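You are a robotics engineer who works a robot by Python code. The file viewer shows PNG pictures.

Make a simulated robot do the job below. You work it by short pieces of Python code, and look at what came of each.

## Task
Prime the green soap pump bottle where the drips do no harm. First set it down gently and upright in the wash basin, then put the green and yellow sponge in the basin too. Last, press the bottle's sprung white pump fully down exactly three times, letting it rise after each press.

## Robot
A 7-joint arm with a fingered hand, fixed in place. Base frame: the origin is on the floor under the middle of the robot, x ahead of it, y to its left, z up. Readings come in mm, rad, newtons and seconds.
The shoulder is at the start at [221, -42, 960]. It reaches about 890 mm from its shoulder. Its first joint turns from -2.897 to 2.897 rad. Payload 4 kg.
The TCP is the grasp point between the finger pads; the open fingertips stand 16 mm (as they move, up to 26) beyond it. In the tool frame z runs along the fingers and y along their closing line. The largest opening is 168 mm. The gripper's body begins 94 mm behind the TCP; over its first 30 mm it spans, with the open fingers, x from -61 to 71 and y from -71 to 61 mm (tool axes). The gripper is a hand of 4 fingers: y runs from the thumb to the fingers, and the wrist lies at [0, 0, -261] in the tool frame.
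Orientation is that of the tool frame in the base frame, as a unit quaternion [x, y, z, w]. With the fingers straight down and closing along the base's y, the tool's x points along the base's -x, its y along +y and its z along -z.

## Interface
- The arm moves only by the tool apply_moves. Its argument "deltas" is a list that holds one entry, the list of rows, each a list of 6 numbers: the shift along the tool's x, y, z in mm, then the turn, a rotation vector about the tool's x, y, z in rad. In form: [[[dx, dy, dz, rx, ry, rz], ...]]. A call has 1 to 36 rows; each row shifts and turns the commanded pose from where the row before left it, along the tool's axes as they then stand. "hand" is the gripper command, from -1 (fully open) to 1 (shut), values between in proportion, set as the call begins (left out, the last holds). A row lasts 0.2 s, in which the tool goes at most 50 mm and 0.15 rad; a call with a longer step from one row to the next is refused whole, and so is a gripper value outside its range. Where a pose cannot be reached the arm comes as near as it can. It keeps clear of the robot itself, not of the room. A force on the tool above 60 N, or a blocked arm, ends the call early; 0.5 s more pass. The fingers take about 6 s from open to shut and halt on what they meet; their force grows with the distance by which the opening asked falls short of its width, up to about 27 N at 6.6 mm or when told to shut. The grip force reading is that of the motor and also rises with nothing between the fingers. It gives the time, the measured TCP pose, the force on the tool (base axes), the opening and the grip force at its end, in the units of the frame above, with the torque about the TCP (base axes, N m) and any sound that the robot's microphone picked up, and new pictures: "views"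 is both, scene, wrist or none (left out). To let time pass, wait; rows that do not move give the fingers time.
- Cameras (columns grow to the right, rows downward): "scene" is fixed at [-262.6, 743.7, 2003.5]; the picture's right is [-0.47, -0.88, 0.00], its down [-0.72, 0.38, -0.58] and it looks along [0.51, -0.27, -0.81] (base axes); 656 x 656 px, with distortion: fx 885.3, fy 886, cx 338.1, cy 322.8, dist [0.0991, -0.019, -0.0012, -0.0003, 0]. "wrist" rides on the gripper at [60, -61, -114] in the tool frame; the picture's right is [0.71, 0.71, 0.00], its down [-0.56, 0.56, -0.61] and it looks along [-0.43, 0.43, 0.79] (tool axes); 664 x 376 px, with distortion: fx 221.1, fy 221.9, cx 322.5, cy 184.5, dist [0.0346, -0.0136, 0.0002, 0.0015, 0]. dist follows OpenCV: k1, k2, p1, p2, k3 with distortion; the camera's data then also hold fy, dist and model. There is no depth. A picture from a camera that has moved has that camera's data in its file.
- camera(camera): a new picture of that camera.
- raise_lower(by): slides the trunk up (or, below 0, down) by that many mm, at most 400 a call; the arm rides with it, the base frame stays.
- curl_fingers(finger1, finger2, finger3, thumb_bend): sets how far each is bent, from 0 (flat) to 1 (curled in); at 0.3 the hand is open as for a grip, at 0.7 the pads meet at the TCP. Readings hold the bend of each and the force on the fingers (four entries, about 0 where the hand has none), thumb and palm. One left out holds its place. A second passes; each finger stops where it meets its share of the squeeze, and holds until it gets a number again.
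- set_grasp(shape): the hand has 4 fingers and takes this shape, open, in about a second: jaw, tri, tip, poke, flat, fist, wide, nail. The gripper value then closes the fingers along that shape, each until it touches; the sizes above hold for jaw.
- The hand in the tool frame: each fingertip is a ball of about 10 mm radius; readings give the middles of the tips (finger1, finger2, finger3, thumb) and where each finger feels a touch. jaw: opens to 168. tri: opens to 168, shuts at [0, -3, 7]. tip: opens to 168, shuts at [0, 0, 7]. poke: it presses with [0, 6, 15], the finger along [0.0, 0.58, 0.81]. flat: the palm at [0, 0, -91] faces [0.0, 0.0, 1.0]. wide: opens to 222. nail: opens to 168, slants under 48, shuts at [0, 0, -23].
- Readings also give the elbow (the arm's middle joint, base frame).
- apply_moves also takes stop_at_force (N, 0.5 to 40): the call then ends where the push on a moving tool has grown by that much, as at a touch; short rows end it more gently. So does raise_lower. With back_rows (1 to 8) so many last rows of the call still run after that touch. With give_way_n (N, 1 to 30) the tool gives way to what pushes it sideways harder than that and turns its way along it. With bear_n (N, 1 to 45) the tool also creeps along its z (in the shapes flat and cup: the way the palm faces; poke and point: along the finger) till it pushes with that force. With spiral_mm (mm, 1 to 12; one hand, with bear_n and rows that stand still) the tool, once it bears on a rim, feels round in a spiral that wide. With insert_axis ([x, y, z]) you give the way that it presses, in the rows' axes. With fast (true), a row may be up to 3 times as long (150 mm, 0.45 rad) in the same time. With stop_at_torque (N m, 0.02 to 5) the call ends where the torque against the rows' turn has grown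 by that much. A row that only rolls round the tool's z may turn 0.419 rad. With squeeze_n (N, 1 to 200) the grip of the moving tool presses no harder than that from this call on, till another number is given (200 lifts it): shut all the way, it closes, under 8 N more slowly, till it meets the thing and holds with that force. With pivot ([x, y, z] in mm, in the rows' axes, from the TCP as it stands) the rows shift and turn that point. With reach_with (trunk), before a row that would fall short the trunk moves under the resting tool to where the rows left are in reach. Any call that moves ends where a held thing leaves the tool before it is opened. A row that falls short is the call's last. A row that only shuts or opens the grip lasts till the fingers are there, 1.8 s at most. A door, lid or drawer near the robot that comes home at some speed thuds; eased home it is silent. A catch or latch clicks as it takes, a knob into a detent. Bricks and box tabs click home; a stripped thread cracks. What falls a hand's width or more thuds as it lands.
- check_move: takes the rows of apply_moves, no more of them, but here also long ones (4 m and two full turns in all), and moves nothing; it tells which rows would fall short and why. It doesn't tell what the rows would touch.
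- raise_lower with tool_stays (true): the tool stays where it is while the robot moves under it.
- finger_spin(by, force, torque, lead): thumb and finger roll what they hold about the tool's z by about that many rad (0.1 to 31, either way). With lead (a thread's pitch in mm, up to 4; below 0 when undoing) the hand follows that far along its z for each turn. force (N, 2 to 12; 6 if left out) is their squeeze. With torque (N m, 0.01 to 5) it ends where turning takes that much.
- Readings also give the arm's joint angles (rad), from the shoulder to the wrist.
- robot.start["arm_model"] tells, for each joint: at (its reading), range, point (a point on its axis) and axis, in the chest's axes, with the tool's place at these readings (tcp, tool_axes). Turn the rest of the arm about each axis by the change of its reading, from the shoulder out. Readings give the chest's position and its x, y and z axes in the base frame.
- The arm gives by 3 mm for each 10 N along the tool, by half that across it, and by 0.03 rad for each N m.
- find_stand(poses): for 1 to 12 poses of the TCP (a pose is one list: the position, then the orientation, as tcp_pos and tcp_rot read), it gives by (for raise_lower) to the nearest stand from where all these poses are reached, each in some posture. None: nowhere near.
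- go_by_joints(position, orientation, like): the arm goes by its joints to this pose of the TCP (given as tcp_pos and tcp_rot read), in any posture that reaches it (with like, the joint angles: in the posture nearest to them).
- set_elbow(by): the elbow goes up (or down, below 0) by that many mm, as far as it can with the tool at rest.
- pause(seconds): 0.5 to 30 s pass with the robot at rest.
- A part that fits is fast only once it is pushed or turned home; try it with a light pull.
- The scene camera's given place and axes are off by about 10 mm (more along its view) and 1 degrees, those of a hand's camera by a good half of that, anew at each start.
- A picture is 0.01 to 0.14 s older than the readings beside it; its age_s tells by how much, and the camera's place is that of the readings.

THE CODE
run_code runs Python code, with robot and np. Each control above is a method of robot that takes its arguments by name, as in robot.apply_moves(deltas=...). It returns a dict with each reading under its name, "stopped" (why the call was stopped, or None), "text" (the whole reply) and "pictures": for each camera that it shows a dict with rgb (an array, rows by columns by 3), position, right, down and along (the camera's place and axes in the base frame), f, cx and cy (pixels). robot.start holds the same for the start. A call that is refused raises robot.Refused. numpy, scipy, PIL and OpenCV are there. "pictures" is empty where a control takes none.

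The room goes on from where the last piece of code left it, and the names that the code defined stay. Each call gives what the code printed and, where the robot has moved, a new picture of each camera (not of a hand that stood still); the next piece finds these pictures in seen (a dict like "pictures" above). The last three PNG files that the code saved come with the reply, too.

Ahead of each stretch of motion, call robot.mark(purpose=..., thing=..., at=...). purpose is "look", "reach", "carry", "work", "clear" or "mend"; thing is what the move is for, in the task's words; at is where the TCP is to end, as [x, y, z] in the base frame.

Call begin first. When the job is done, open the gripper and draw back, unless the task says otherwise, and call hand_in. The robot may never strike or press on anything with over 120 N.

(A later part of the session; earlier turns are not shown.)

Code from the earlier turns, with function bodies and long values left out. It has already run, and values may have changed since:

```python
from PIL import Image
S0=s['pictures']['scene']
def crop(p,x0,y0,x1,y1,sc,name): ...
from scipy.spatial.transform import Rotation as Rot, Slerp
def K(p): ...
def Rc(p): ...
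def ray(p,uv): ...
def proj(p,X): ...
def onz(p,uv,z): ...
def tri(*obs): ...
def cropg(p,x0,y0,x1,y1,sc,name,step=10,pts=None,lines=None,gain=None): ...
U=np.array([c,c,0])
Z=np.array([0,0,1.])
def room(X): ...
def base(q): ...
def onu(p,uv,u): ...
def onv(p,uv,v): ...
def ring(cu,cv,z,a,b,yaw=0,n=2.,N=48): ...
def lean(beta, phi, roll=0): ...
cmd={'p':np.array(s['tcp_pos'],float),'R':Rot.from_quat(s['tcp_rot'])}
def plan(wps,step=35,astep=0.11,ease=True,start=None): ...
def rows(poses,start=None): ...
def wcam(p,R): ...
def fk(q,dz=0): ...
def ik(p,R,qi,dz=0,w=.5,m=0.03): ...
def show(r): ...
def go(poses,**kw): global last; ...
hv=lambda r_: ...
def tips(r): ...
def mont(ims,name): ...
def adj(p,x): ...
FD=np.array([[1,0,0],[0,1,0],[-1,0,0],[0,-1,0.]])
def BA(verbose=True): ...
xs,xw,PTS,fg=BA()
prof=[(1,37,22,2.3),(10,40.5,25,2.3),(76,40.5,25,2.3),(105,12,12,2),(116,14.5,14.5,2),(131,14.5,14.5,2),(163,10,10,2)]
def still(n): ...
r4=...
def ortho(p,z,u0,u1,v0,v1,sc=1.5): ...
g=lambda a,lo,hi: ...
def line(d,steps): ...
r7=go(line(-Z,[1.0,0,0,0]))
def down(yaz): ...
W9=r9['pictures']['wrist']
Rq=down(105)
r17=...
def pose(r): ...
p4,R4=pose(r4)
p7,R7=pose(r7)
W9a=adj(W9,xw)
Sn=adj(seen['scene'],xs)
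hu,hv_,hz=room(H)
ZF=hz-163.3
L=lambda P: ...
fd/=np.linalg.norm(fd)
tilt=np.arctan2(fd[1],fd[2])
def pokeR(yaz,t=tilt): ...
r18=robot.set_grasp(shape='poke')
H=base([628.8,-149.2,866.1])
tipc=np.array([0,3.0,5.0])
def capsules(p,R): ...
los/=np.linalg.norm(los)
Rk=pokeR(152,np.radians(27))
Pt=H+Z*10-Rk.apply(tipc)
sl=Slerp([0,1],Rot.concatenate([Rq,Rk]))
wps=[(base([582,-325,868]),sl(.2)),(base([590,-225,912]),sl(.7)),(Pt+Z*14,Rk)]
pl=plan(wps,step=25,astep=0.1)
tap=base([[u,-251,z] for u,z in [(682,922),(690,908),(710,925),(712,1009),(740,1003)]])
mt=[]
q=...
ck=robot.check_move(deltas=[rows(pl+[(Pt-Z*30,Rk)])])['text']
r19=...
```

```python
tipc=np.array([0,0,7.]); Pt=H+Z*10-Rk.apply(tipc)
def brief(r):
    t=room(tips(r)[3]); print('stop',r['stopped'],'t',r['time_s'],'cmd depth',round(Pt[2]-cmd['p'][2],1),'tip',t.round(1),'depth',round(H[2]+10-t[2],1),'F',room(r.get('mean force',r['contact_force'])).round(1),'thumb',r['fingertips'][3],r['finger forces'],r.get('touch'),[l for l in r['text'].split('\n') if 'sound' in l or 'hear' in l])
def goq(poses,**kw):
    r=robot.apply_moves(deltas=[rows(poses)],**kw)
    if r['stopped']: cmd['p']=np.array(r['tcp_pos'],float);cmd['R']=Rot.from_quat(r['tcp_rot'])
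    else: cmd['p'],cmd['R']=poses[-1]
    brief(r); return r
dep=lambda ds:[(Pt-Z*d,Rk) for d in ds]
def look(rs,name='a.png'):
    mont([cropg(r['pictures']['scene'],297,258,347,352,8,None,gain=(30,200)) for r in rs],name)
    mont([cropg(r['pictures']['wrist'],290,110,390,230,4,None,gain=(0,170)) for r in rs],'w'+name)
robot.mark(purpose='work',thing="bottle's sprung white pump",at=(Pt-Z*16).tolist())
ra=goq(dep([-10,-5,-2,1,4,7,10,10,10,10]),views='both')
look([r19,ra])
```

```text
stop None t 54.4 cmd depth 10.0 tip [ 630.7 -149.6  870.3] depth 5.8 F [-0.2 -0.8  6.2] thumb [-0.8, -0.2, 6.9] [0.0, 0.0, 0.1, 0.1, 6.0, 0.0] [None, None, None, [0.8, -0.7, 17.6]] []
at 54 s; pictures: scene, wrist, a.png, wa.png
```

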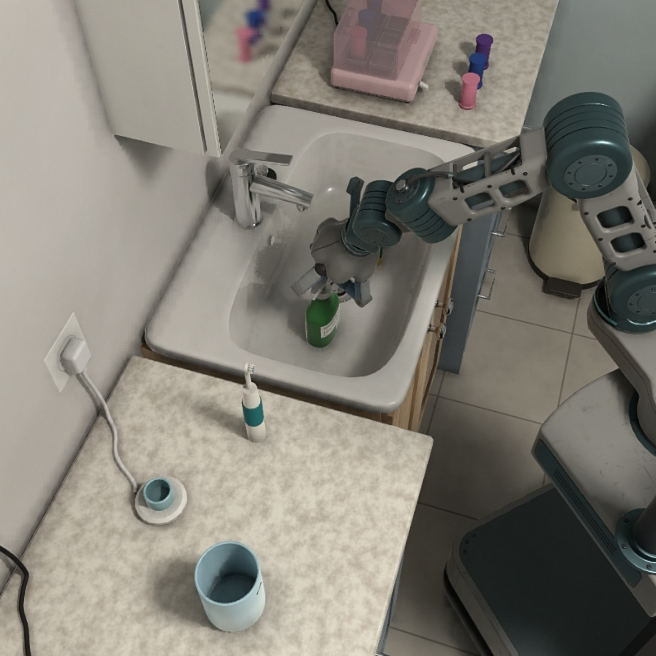

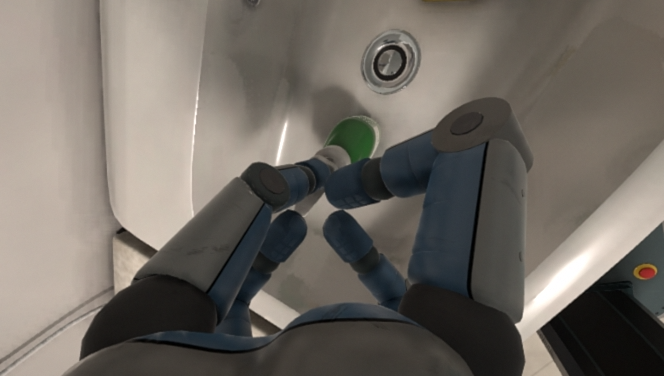

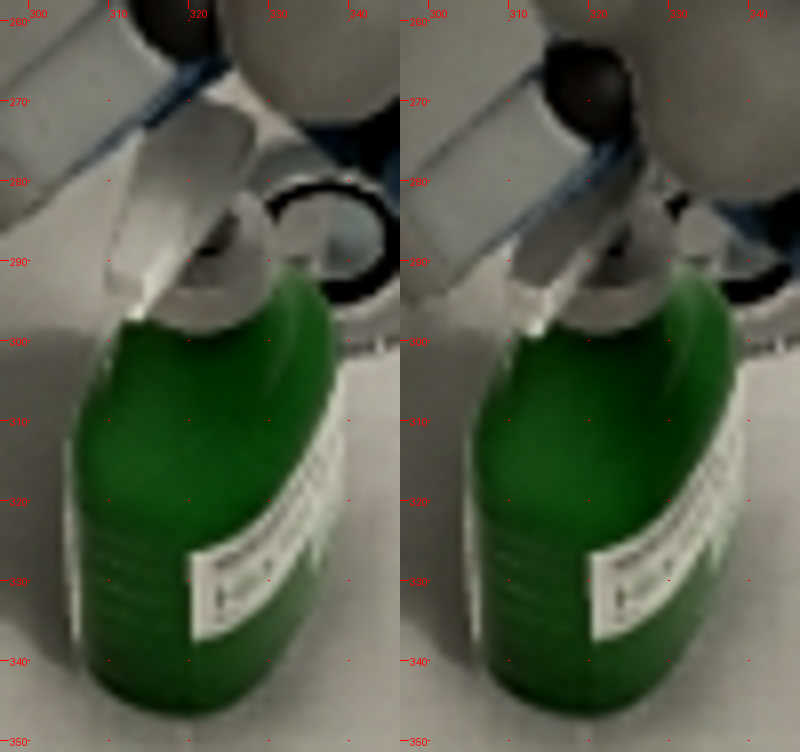

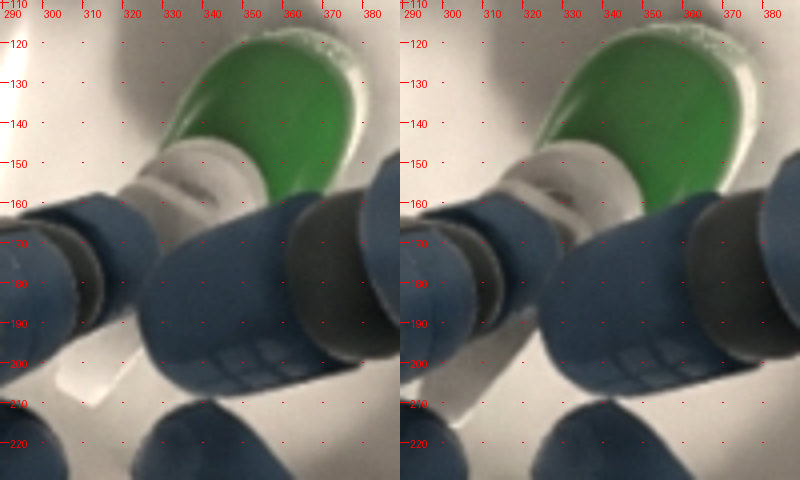

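```python
rb=goq(dep([13,16,19,19,19,19]),views='both'); rs=[r19,rb]
if rb['mean force'][2]<16:
    rc=goq(dep([21.5,24,24,24,24]),views='both'); rs.append(rc)
look(rs)
```

```text
stop None t 55.7 cmd depth 19.0 tip [ 629.8 -150.   864.9] depth 11.2 F [-1.1 -0.4 11.8] thumb [-0.8, -0.2, 6.9] [0.1, 0.0, 0.0, 0.0, 12.0, 0.0] [None, None, None, [1.3, -0.8, 18.1]] []
stop None t 56.8 cmd depth 24.0 tip [ 629.4 -151.5  862.6] depth 13.5 F [-1.6 -1.1 15.3] thumb [-0.8, -0.2, 6.9] [0.0, 0.0, 0.1, 0.0, 15.4, 0.0] [None, None, None, [1.4, 0.2, 16.8]] []
at 57 s; pictures: scene, wrist, a.png, wa.png
```

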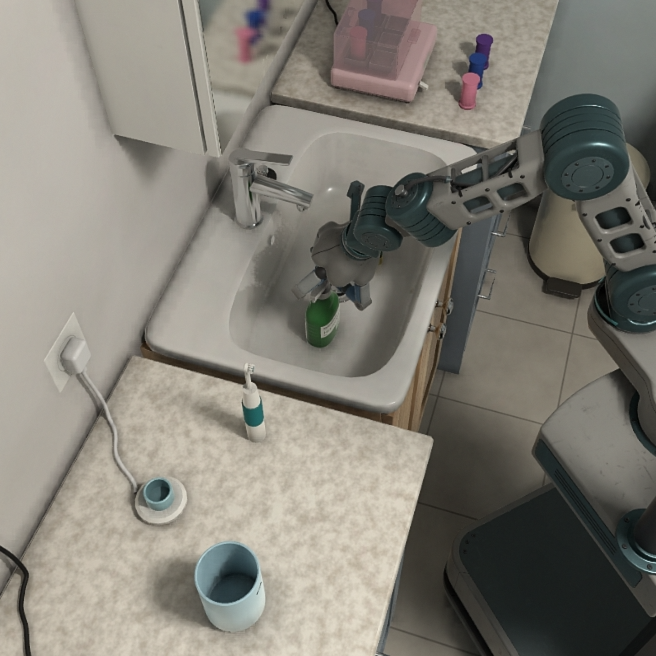

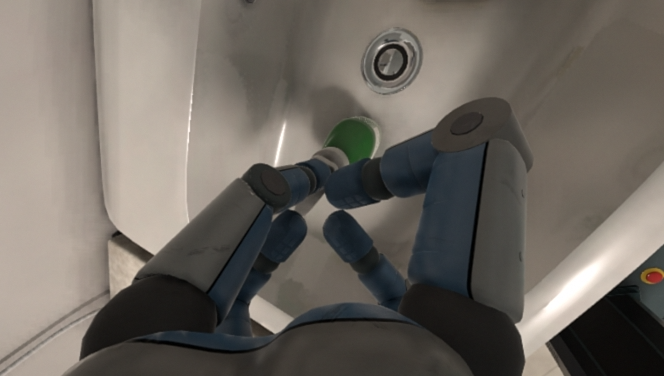

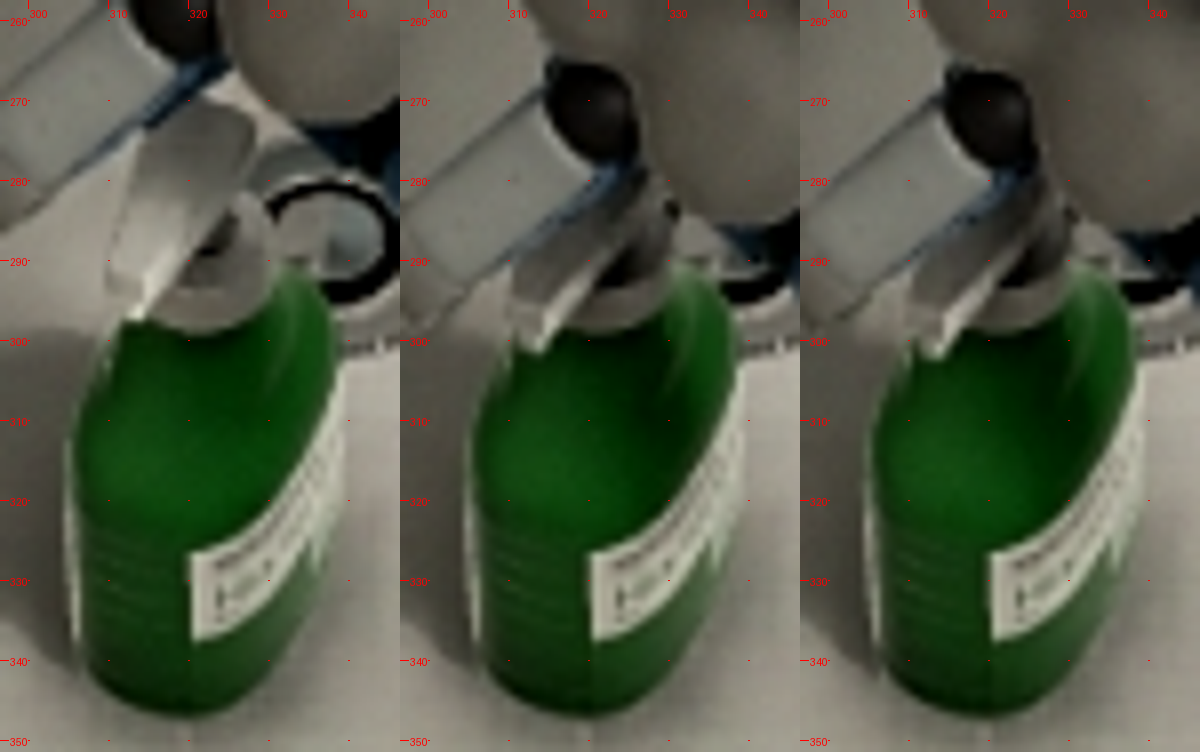

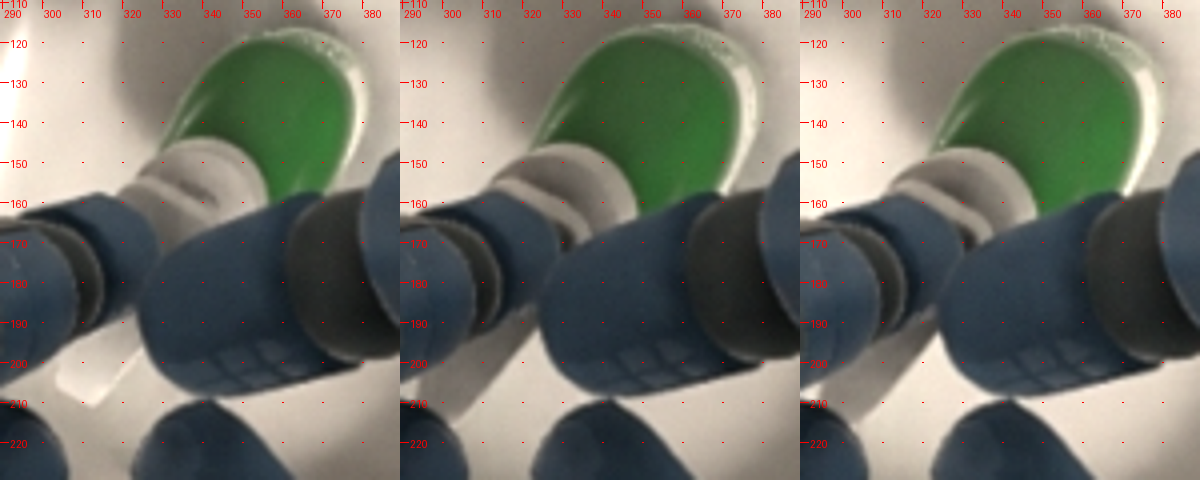

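```python
rd=goq(dep([26.5,29,31,31,31,31]),views='both'); look([r19,rc,rd]); print(rd['text'])
```

```text
stop None t 58.4 cmd depth 31.0 tip [ 629.4 -151.5  862.6] depth 13.5 F [-2.5 -0.8 31. ] thumb [-0.8, -0.2, 6.9] [0.0, 0.0, 0.0, 0.1, 32.1, 0.0] [None, None, None, [3.8, -0.9, 18.0]] []
time_s: 58.4
tcp_pos: [549.1, 336.1, 868.6]
tcp_rot: [0.778, -0.579, 0.142, -0.198]
contact_force: [-1.5, -2.8, 31.6]
mean force: [-1.14, -2.34, 30.97]
moment: [-0.05, -0.3, 0.0]
width: 0.4
finger_force: 0.0
shape: poke
bend: [0.73, 0.73, 0.73, 0.7]
finger forces: [0.0, 0.0, 0.0, 0.1, 32.1, 0.0]
fingertips: [[21.0, 0.5, -26.2], [-0.1, 20.5, -25.6], [-19.4, 0.0, -26.0], [-0.8, -0.2, 6.9]]
touch: [-, -, -, [3.8, -0.9, 18.0]]
joint angles: [0.045, -1.096, 0.426, 1.901, 0.358, 0.417, -2.594]
elbow: [293.5, 114.7, 1265.4]
joints allow a turn about the tool's z of: [5.585, -0.349]
trunk travel left (down, up): [-524.0, 66.0]
chest position: [-1.9, -1.8, 1040.3]
chest axes: [[1.0, 0.0, 0.0022], [0.0, 1.0, 0.0014], [-0.0022, -0.0014, 1.0]]
at 58 s; pictures: scene, wrist, a.png, wa.png
```

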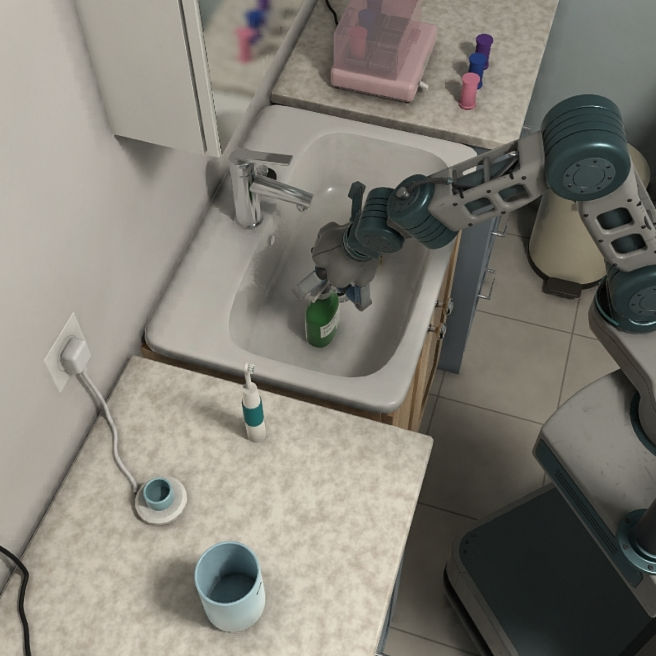

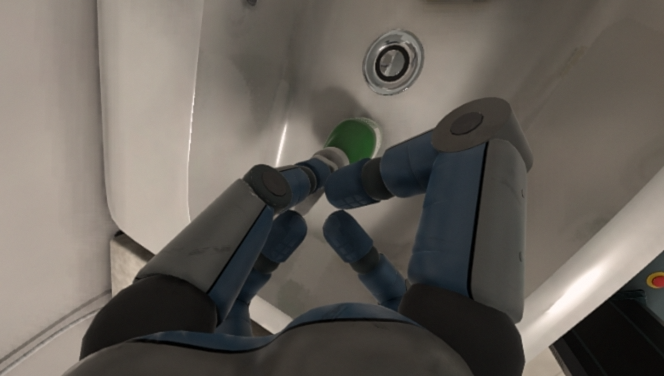

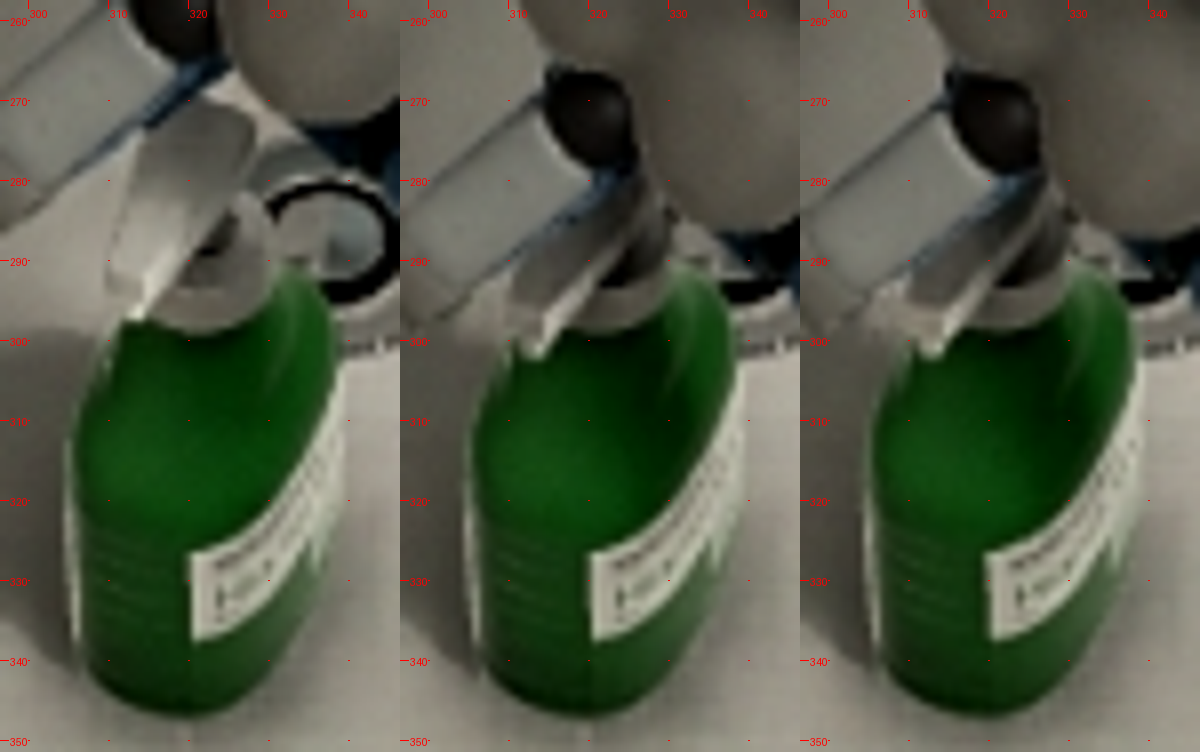

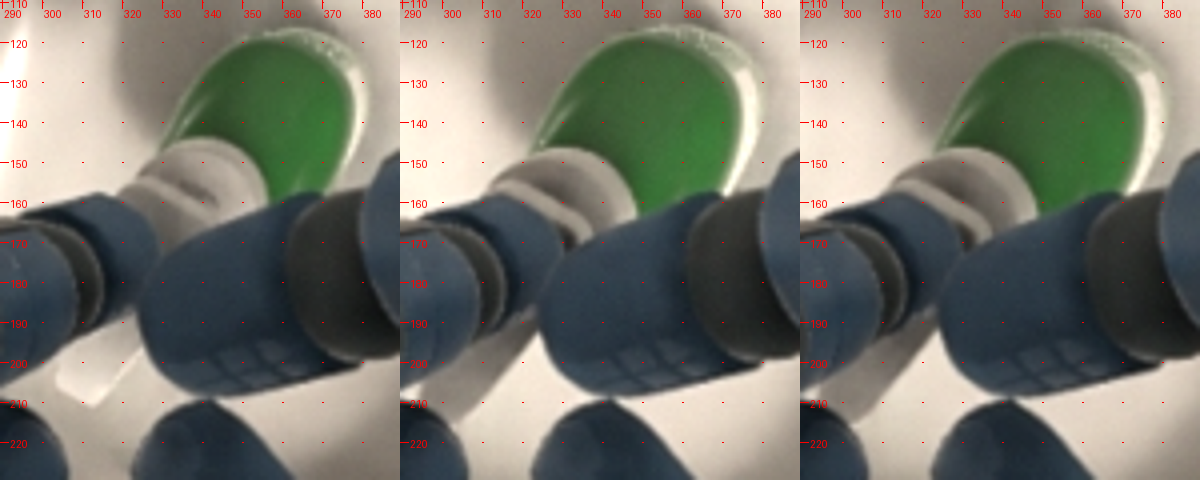

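```python
robot.mark(purpose='work',thing="bottle's sprung white pump",at=(Pt+Z*7).tolist())
u1=goq(dep([27,21,15,9,3,-3,-7,-7,-7,-7]),views='both'); look([r19,rd,u1])
```

```text
stop None t 60.4 cmd depth -7.0 tip [ 628.6 -149.8  885. ] depth -8.9 F [ 0.2 -0.1 -0.2] thumb [-0.8, -0.2, 6.9] [0.1, 0.1, 0.0, 0.0, 0.0, 0.1] None []
at 60 s; pictures: scene, wrist, a.png, wa.png
```

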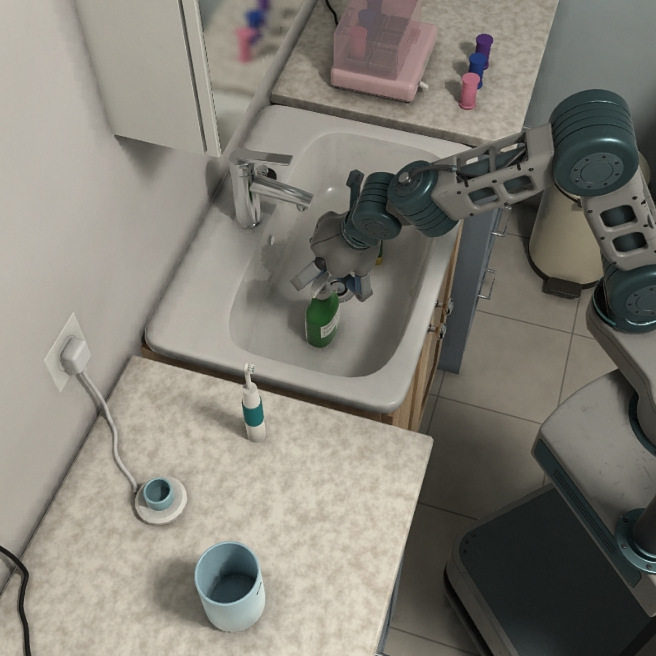

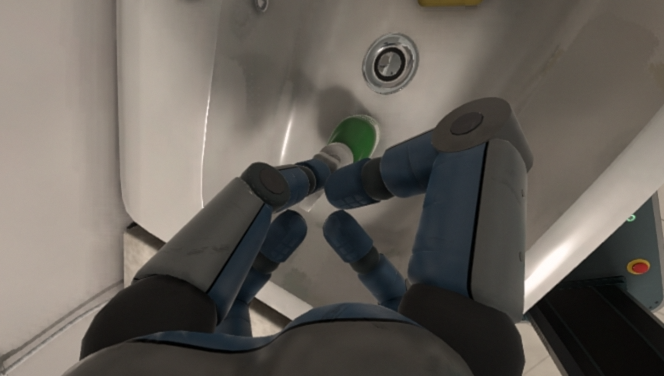

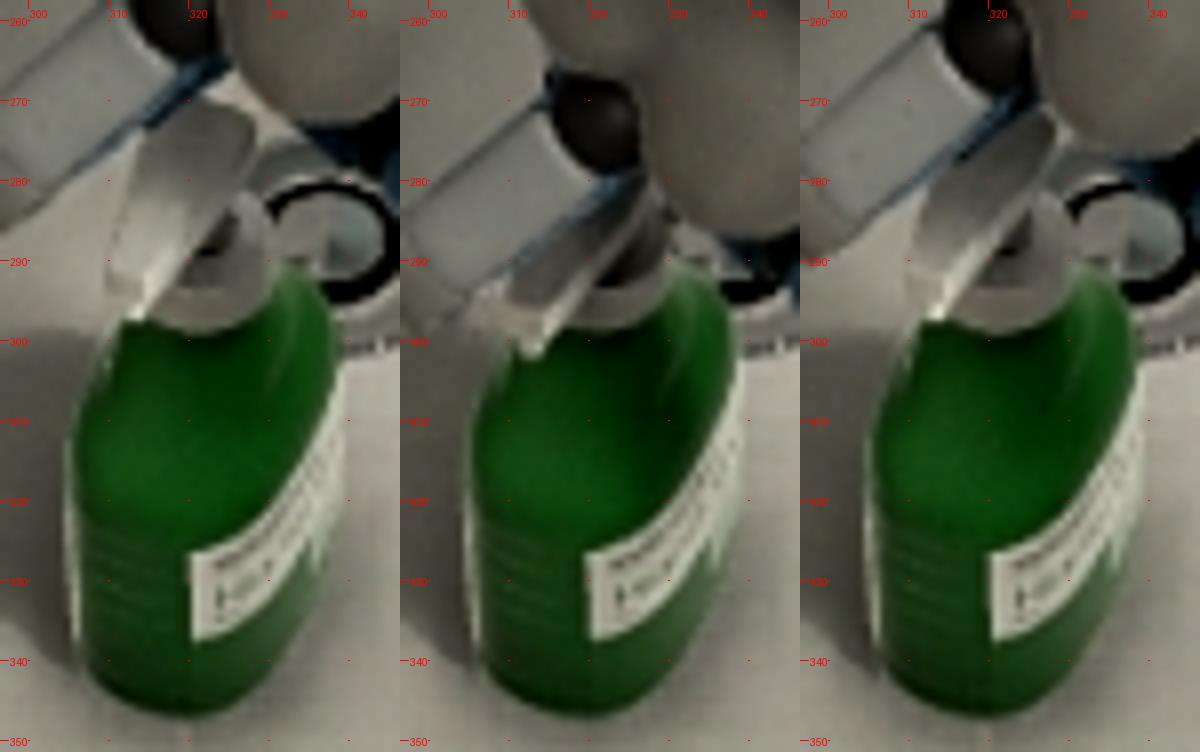

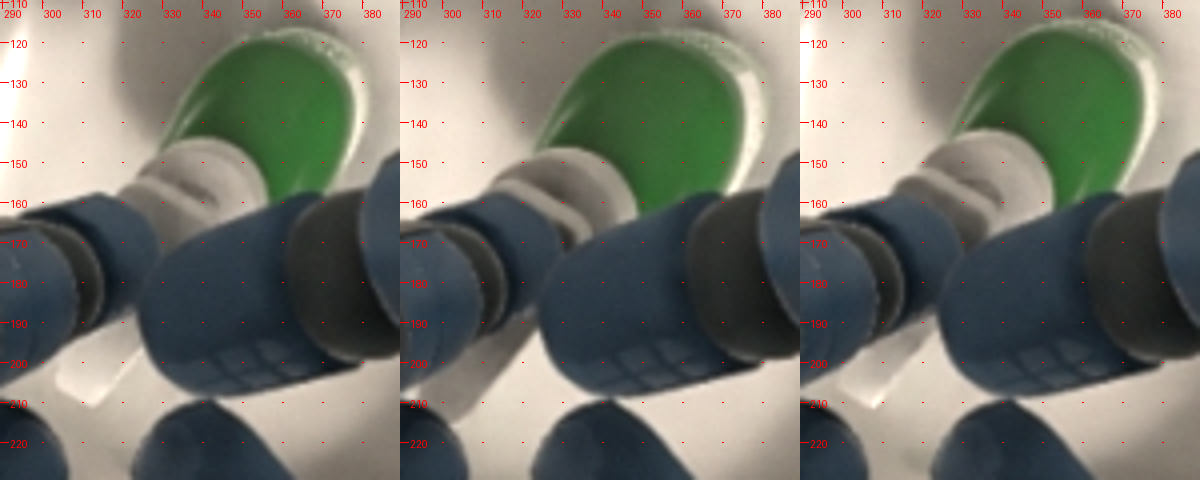

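```python
robot.mark(purpose='work',thing="bottle's sprung white pump",at=(Pt-Z*14).tolist())
d2=goq(dep([-3,2,7,12,17,21,24.5,27,27,27,27]),views='both'); rs=[u1,d2]
if d2['mean force'][2]>17.5:
    robot.mark(purpose='work',thing="bottle's sprung white pump",at=(Pt+Z*7).tolist())
    u2=goq(dep([23,17,11,5,-1,-5,-7,-7,-7,-7]),views='both'); rs.append(u2)
look(rs)
```

```text
stop None t 63.1 cmd depth 27.0 tip [ 629.2 -149.5  862.2] depth 13.9 F [-2.3 -0.5 24.6] thumb [0.1, -0.1, 5.9] [0.1, 0.0, 0.1, 0.0, 22.8, 0.0] [None, None, None, [3.4, -1.0, 17.0]] []
stop None t 65.2 cmd depth -7.0 tip [ 629.2 -149.9  884.1] depth -8.0 F [ 0.2  0.1 -0.3] thumb [-0.2, 0.3, 7.1] [0.1, 0.0, 0.0, 0.0, 0.0, 0.0] None []
at 65 s; pictures: scene, wrist, a.png, wa.png
```

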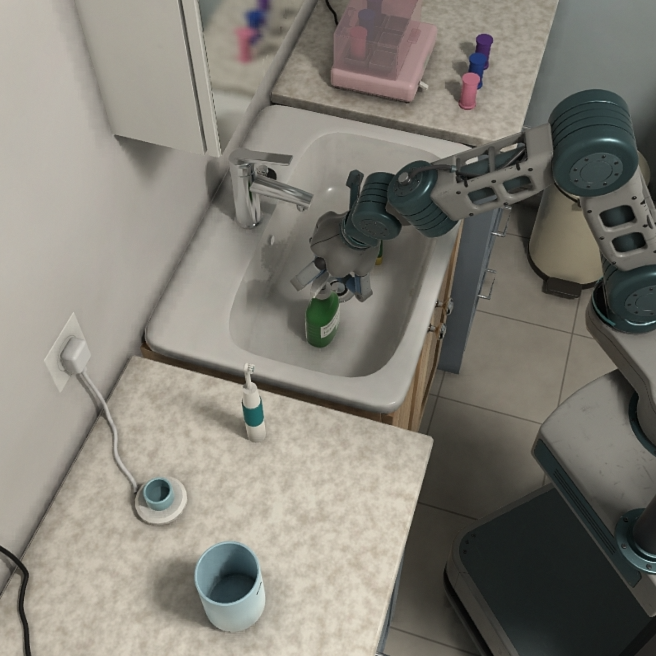

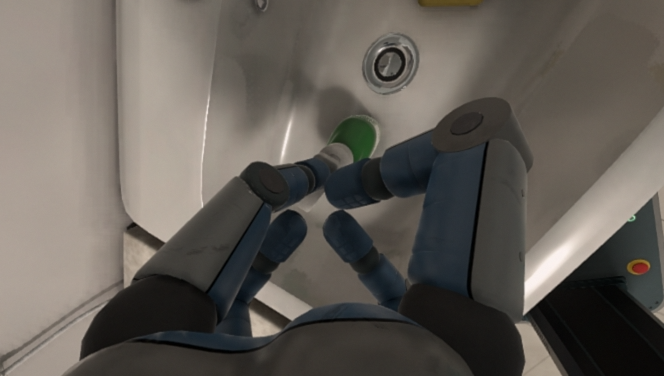

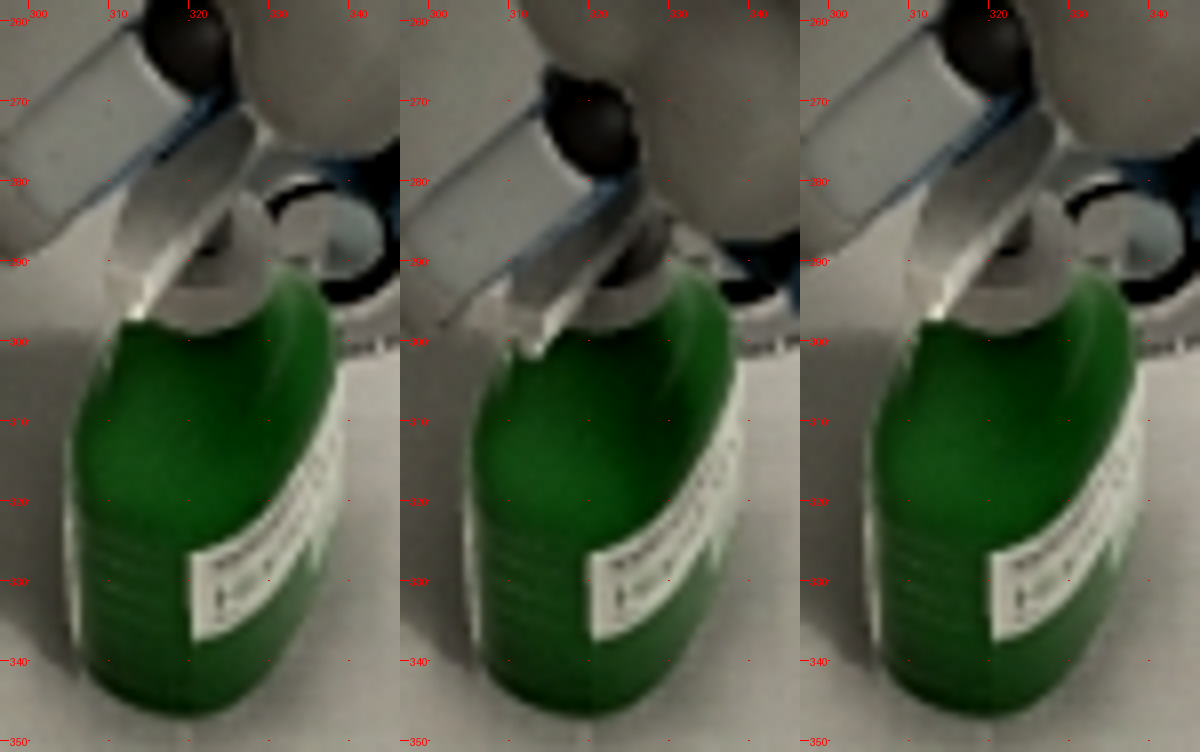

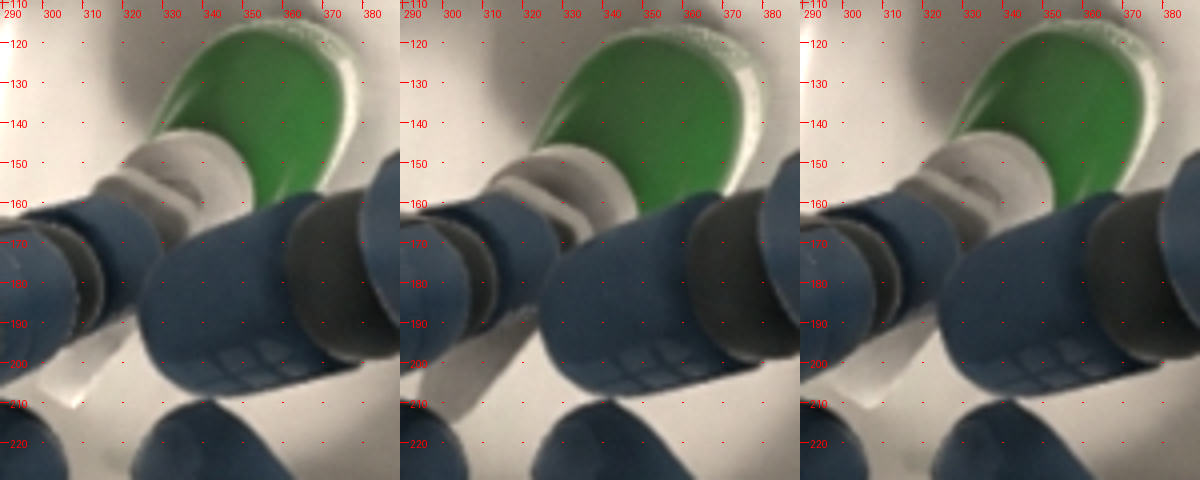

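```python
robot.mark(purpose='work',thing="bottle's sprung white pump",at=(Pt-Z*14).tolist())
d3=goq(dep([-3,2,7,12,17,21,24.5,27,27,27,27]),views='both'); rs=[u2,d3]
if d3['mean force'][2]>17.5:
    Pe=base([520,-190,1070]); Re=pokeR(140,np.radians(15))
    pl=dep([23,17,11,5,-1,-8,-18])+plan([(Pt+Z*65-U*14,Rk),(Pe,Re)],step=28,start=(Pt+Z*18,Rk))[1:]
    ck=robot.check_move(deltas=[rows(pl)])['text'];print(ck)
    if not ck.startswith('every'): pl=pl[:9]
    robot.mark(purpose='clear',thing="bottle's sprung white pump",at=pl[-1][0].tolist())
    u3=goq(pl,views='both'); rs.append(u3)
    if ck.startswith('every') and not u3['stopped']:
        rf=robot.set_grasp(shape='jaw');print(rf['text'])
look(rs)
Sf=robot.camera(camera='scene')['pictures']['scene']
Image.fromarray(np.hstack([S0['rgb'],Sf['rgb'],np.clip(abs(S0['rgb'].astype(int)-Sf['rgb'])*3,0,255).astype(np.uint8)])).save('c.png')
```

```text
stop None t 67.5 cmd depth 27.0 tip [ 629.5 -149.9  861.7] depth 14.4 F [-1.4 -0.5 24.4] thumb [-0.2, 0.3, 7.1] [0.0, 0.0, 0.0, 0.0, 23.8, 0.1] [None, None, None, [2.2, -1.7, 18.1]] []
every row is in reach
fingertips at the last pose, as now bent (base frame): [[498.0, 211.0, 1096.0], [476.0, 230.0, 1090.0], [495.0, 252.0, 1096.0], [505.0, 233.0, 1064.0]]
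stop None t 71.3 cmd depth -187.7 tip [ 521.3 -192.7 1063.4] depth -187.3 F [-0.6 -0.7 -0.3] thumb [-0.2, 0.3, 7.1] [0.1, 0.1, 0.1, 0.1, 0.0, 0.0] None []
time_s: 72.2
tcp_pos: [503.5, 232.0, 1070.0]
tcp_rot: [0.732, -0.669, 0.087, -0.097]
contact_force: [0.3, 0.4, 0.0]
moment: [0.02, -0.01, -0.02]
width: 166.2
finger_force: 0.1
shape: jaw
bend: [0.32, 0.32, 0.32, 0.3]
finger forces: [0.0, 0.0, 0.1, 0.0, 0.0, 0.0]
fingertips: [[87.4, -0.2, 7.9], [0.8, 88.3, 8.0], [-87.7, -0.2, 7.2], [0.4, -87.5, 9.9]]
joint angles: [-0.037, -0.935, -0.017, 1.646, 0.731, 1.269, -2.985]
elbow: [244.0, 32.0, 1302.2]
trunk travel left (down, up): [-524.0, 66.0]
chest position: [0.2, 0.7, 1039.8]
chest axes: [[1.0, 0.0, 0.0], [0.0, 1.0, -0.0001], [0.0, 0.0001, 1.0]]
at 72 s; pictures: scene, wrist, a.png, wa.png, c.png
```

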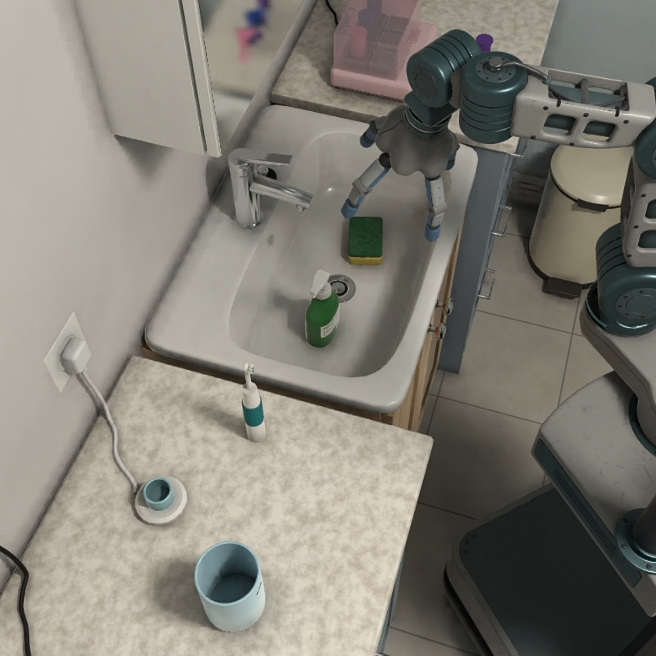

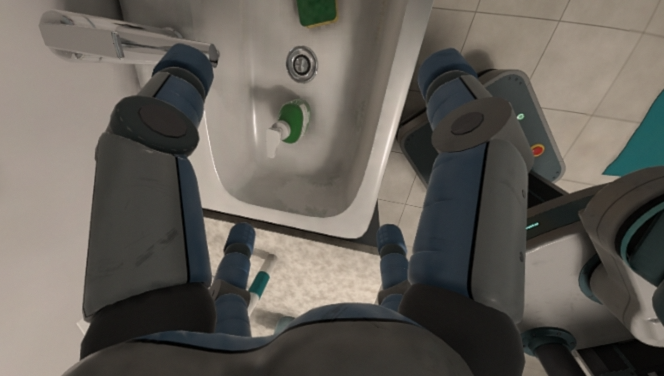

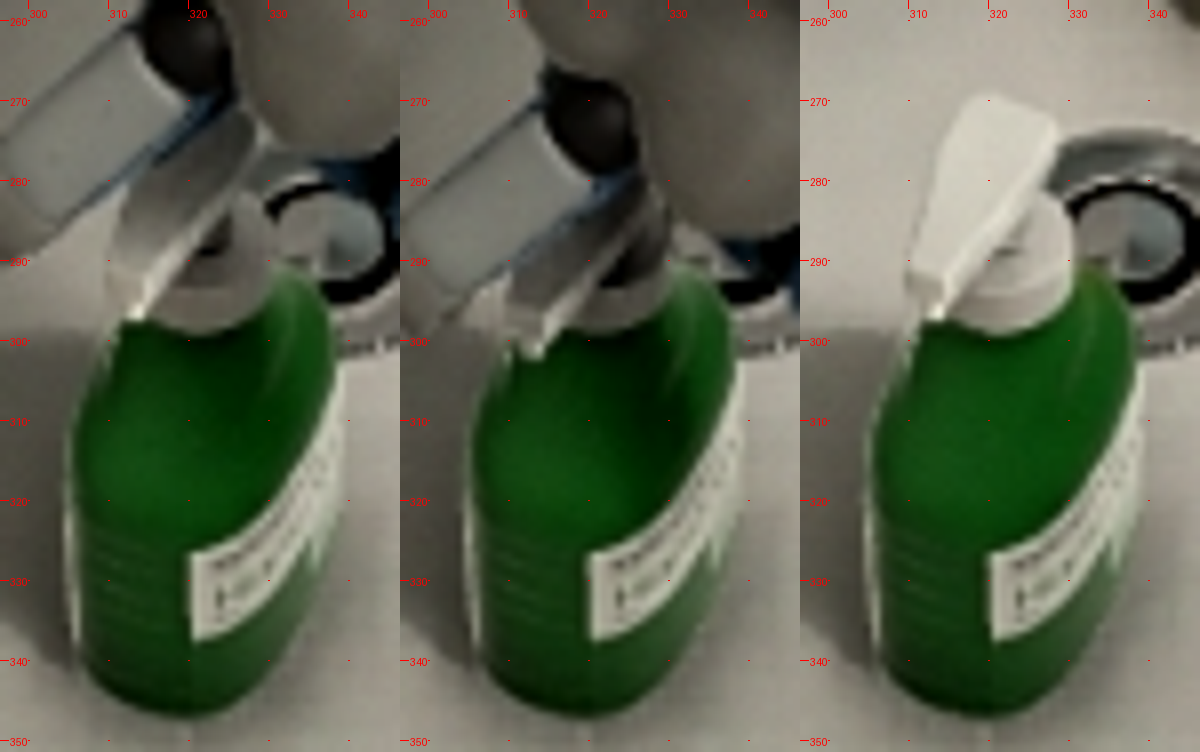

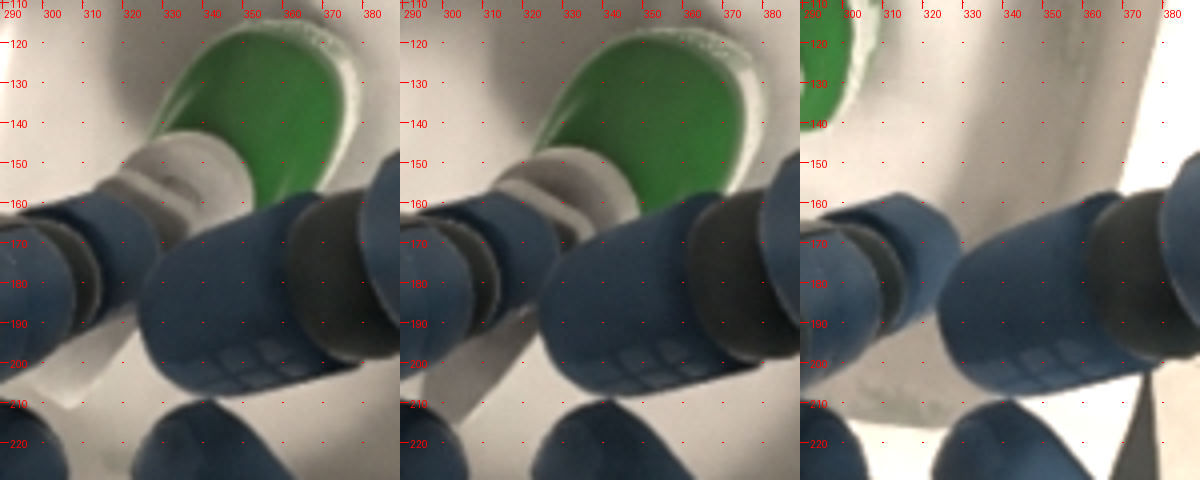

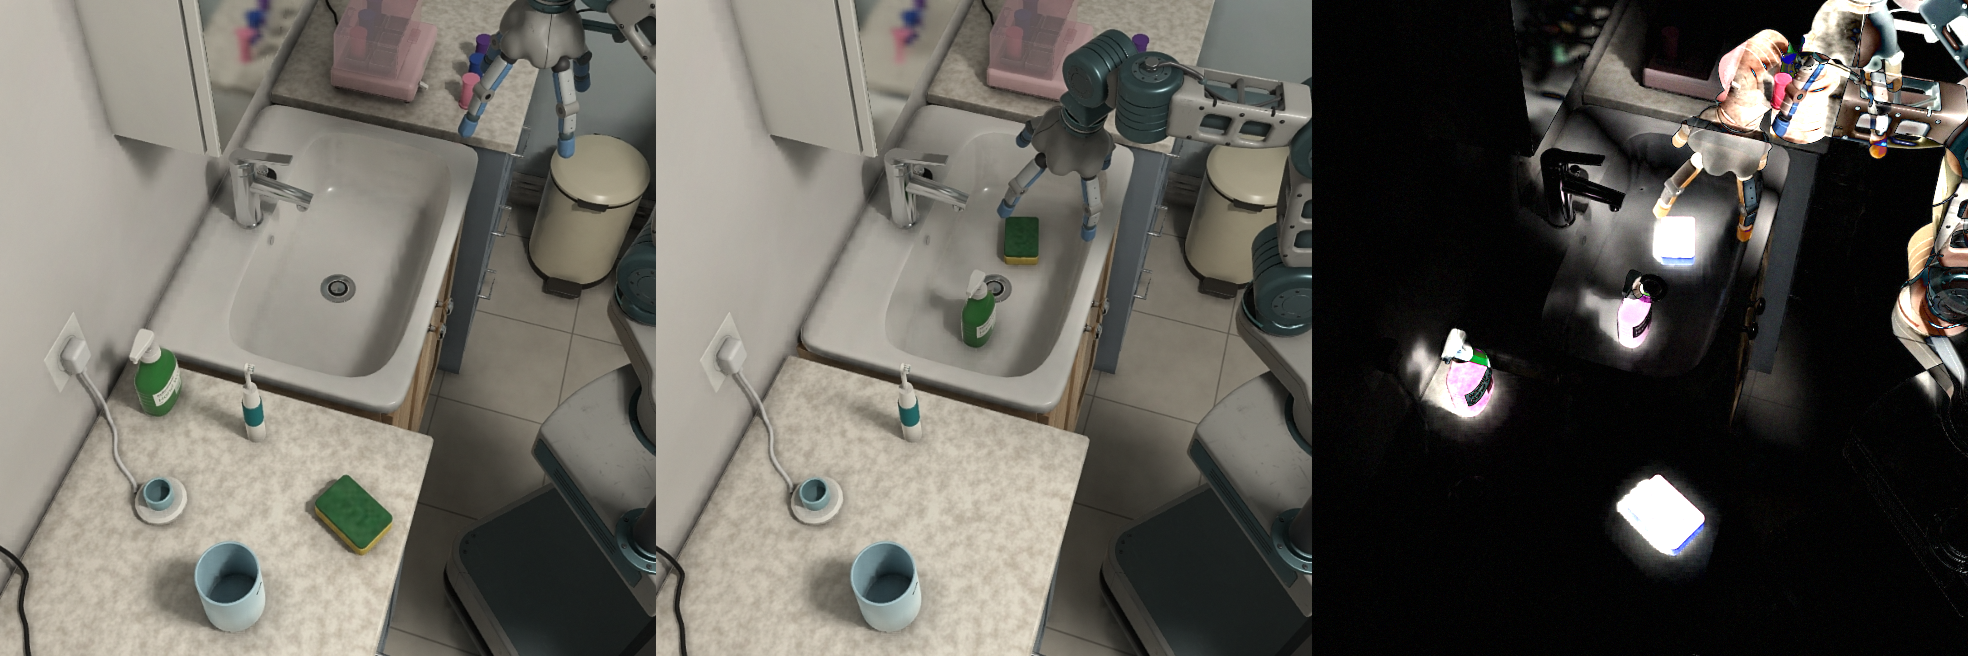

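Request:
hand_in()

```text
Handed in.
```

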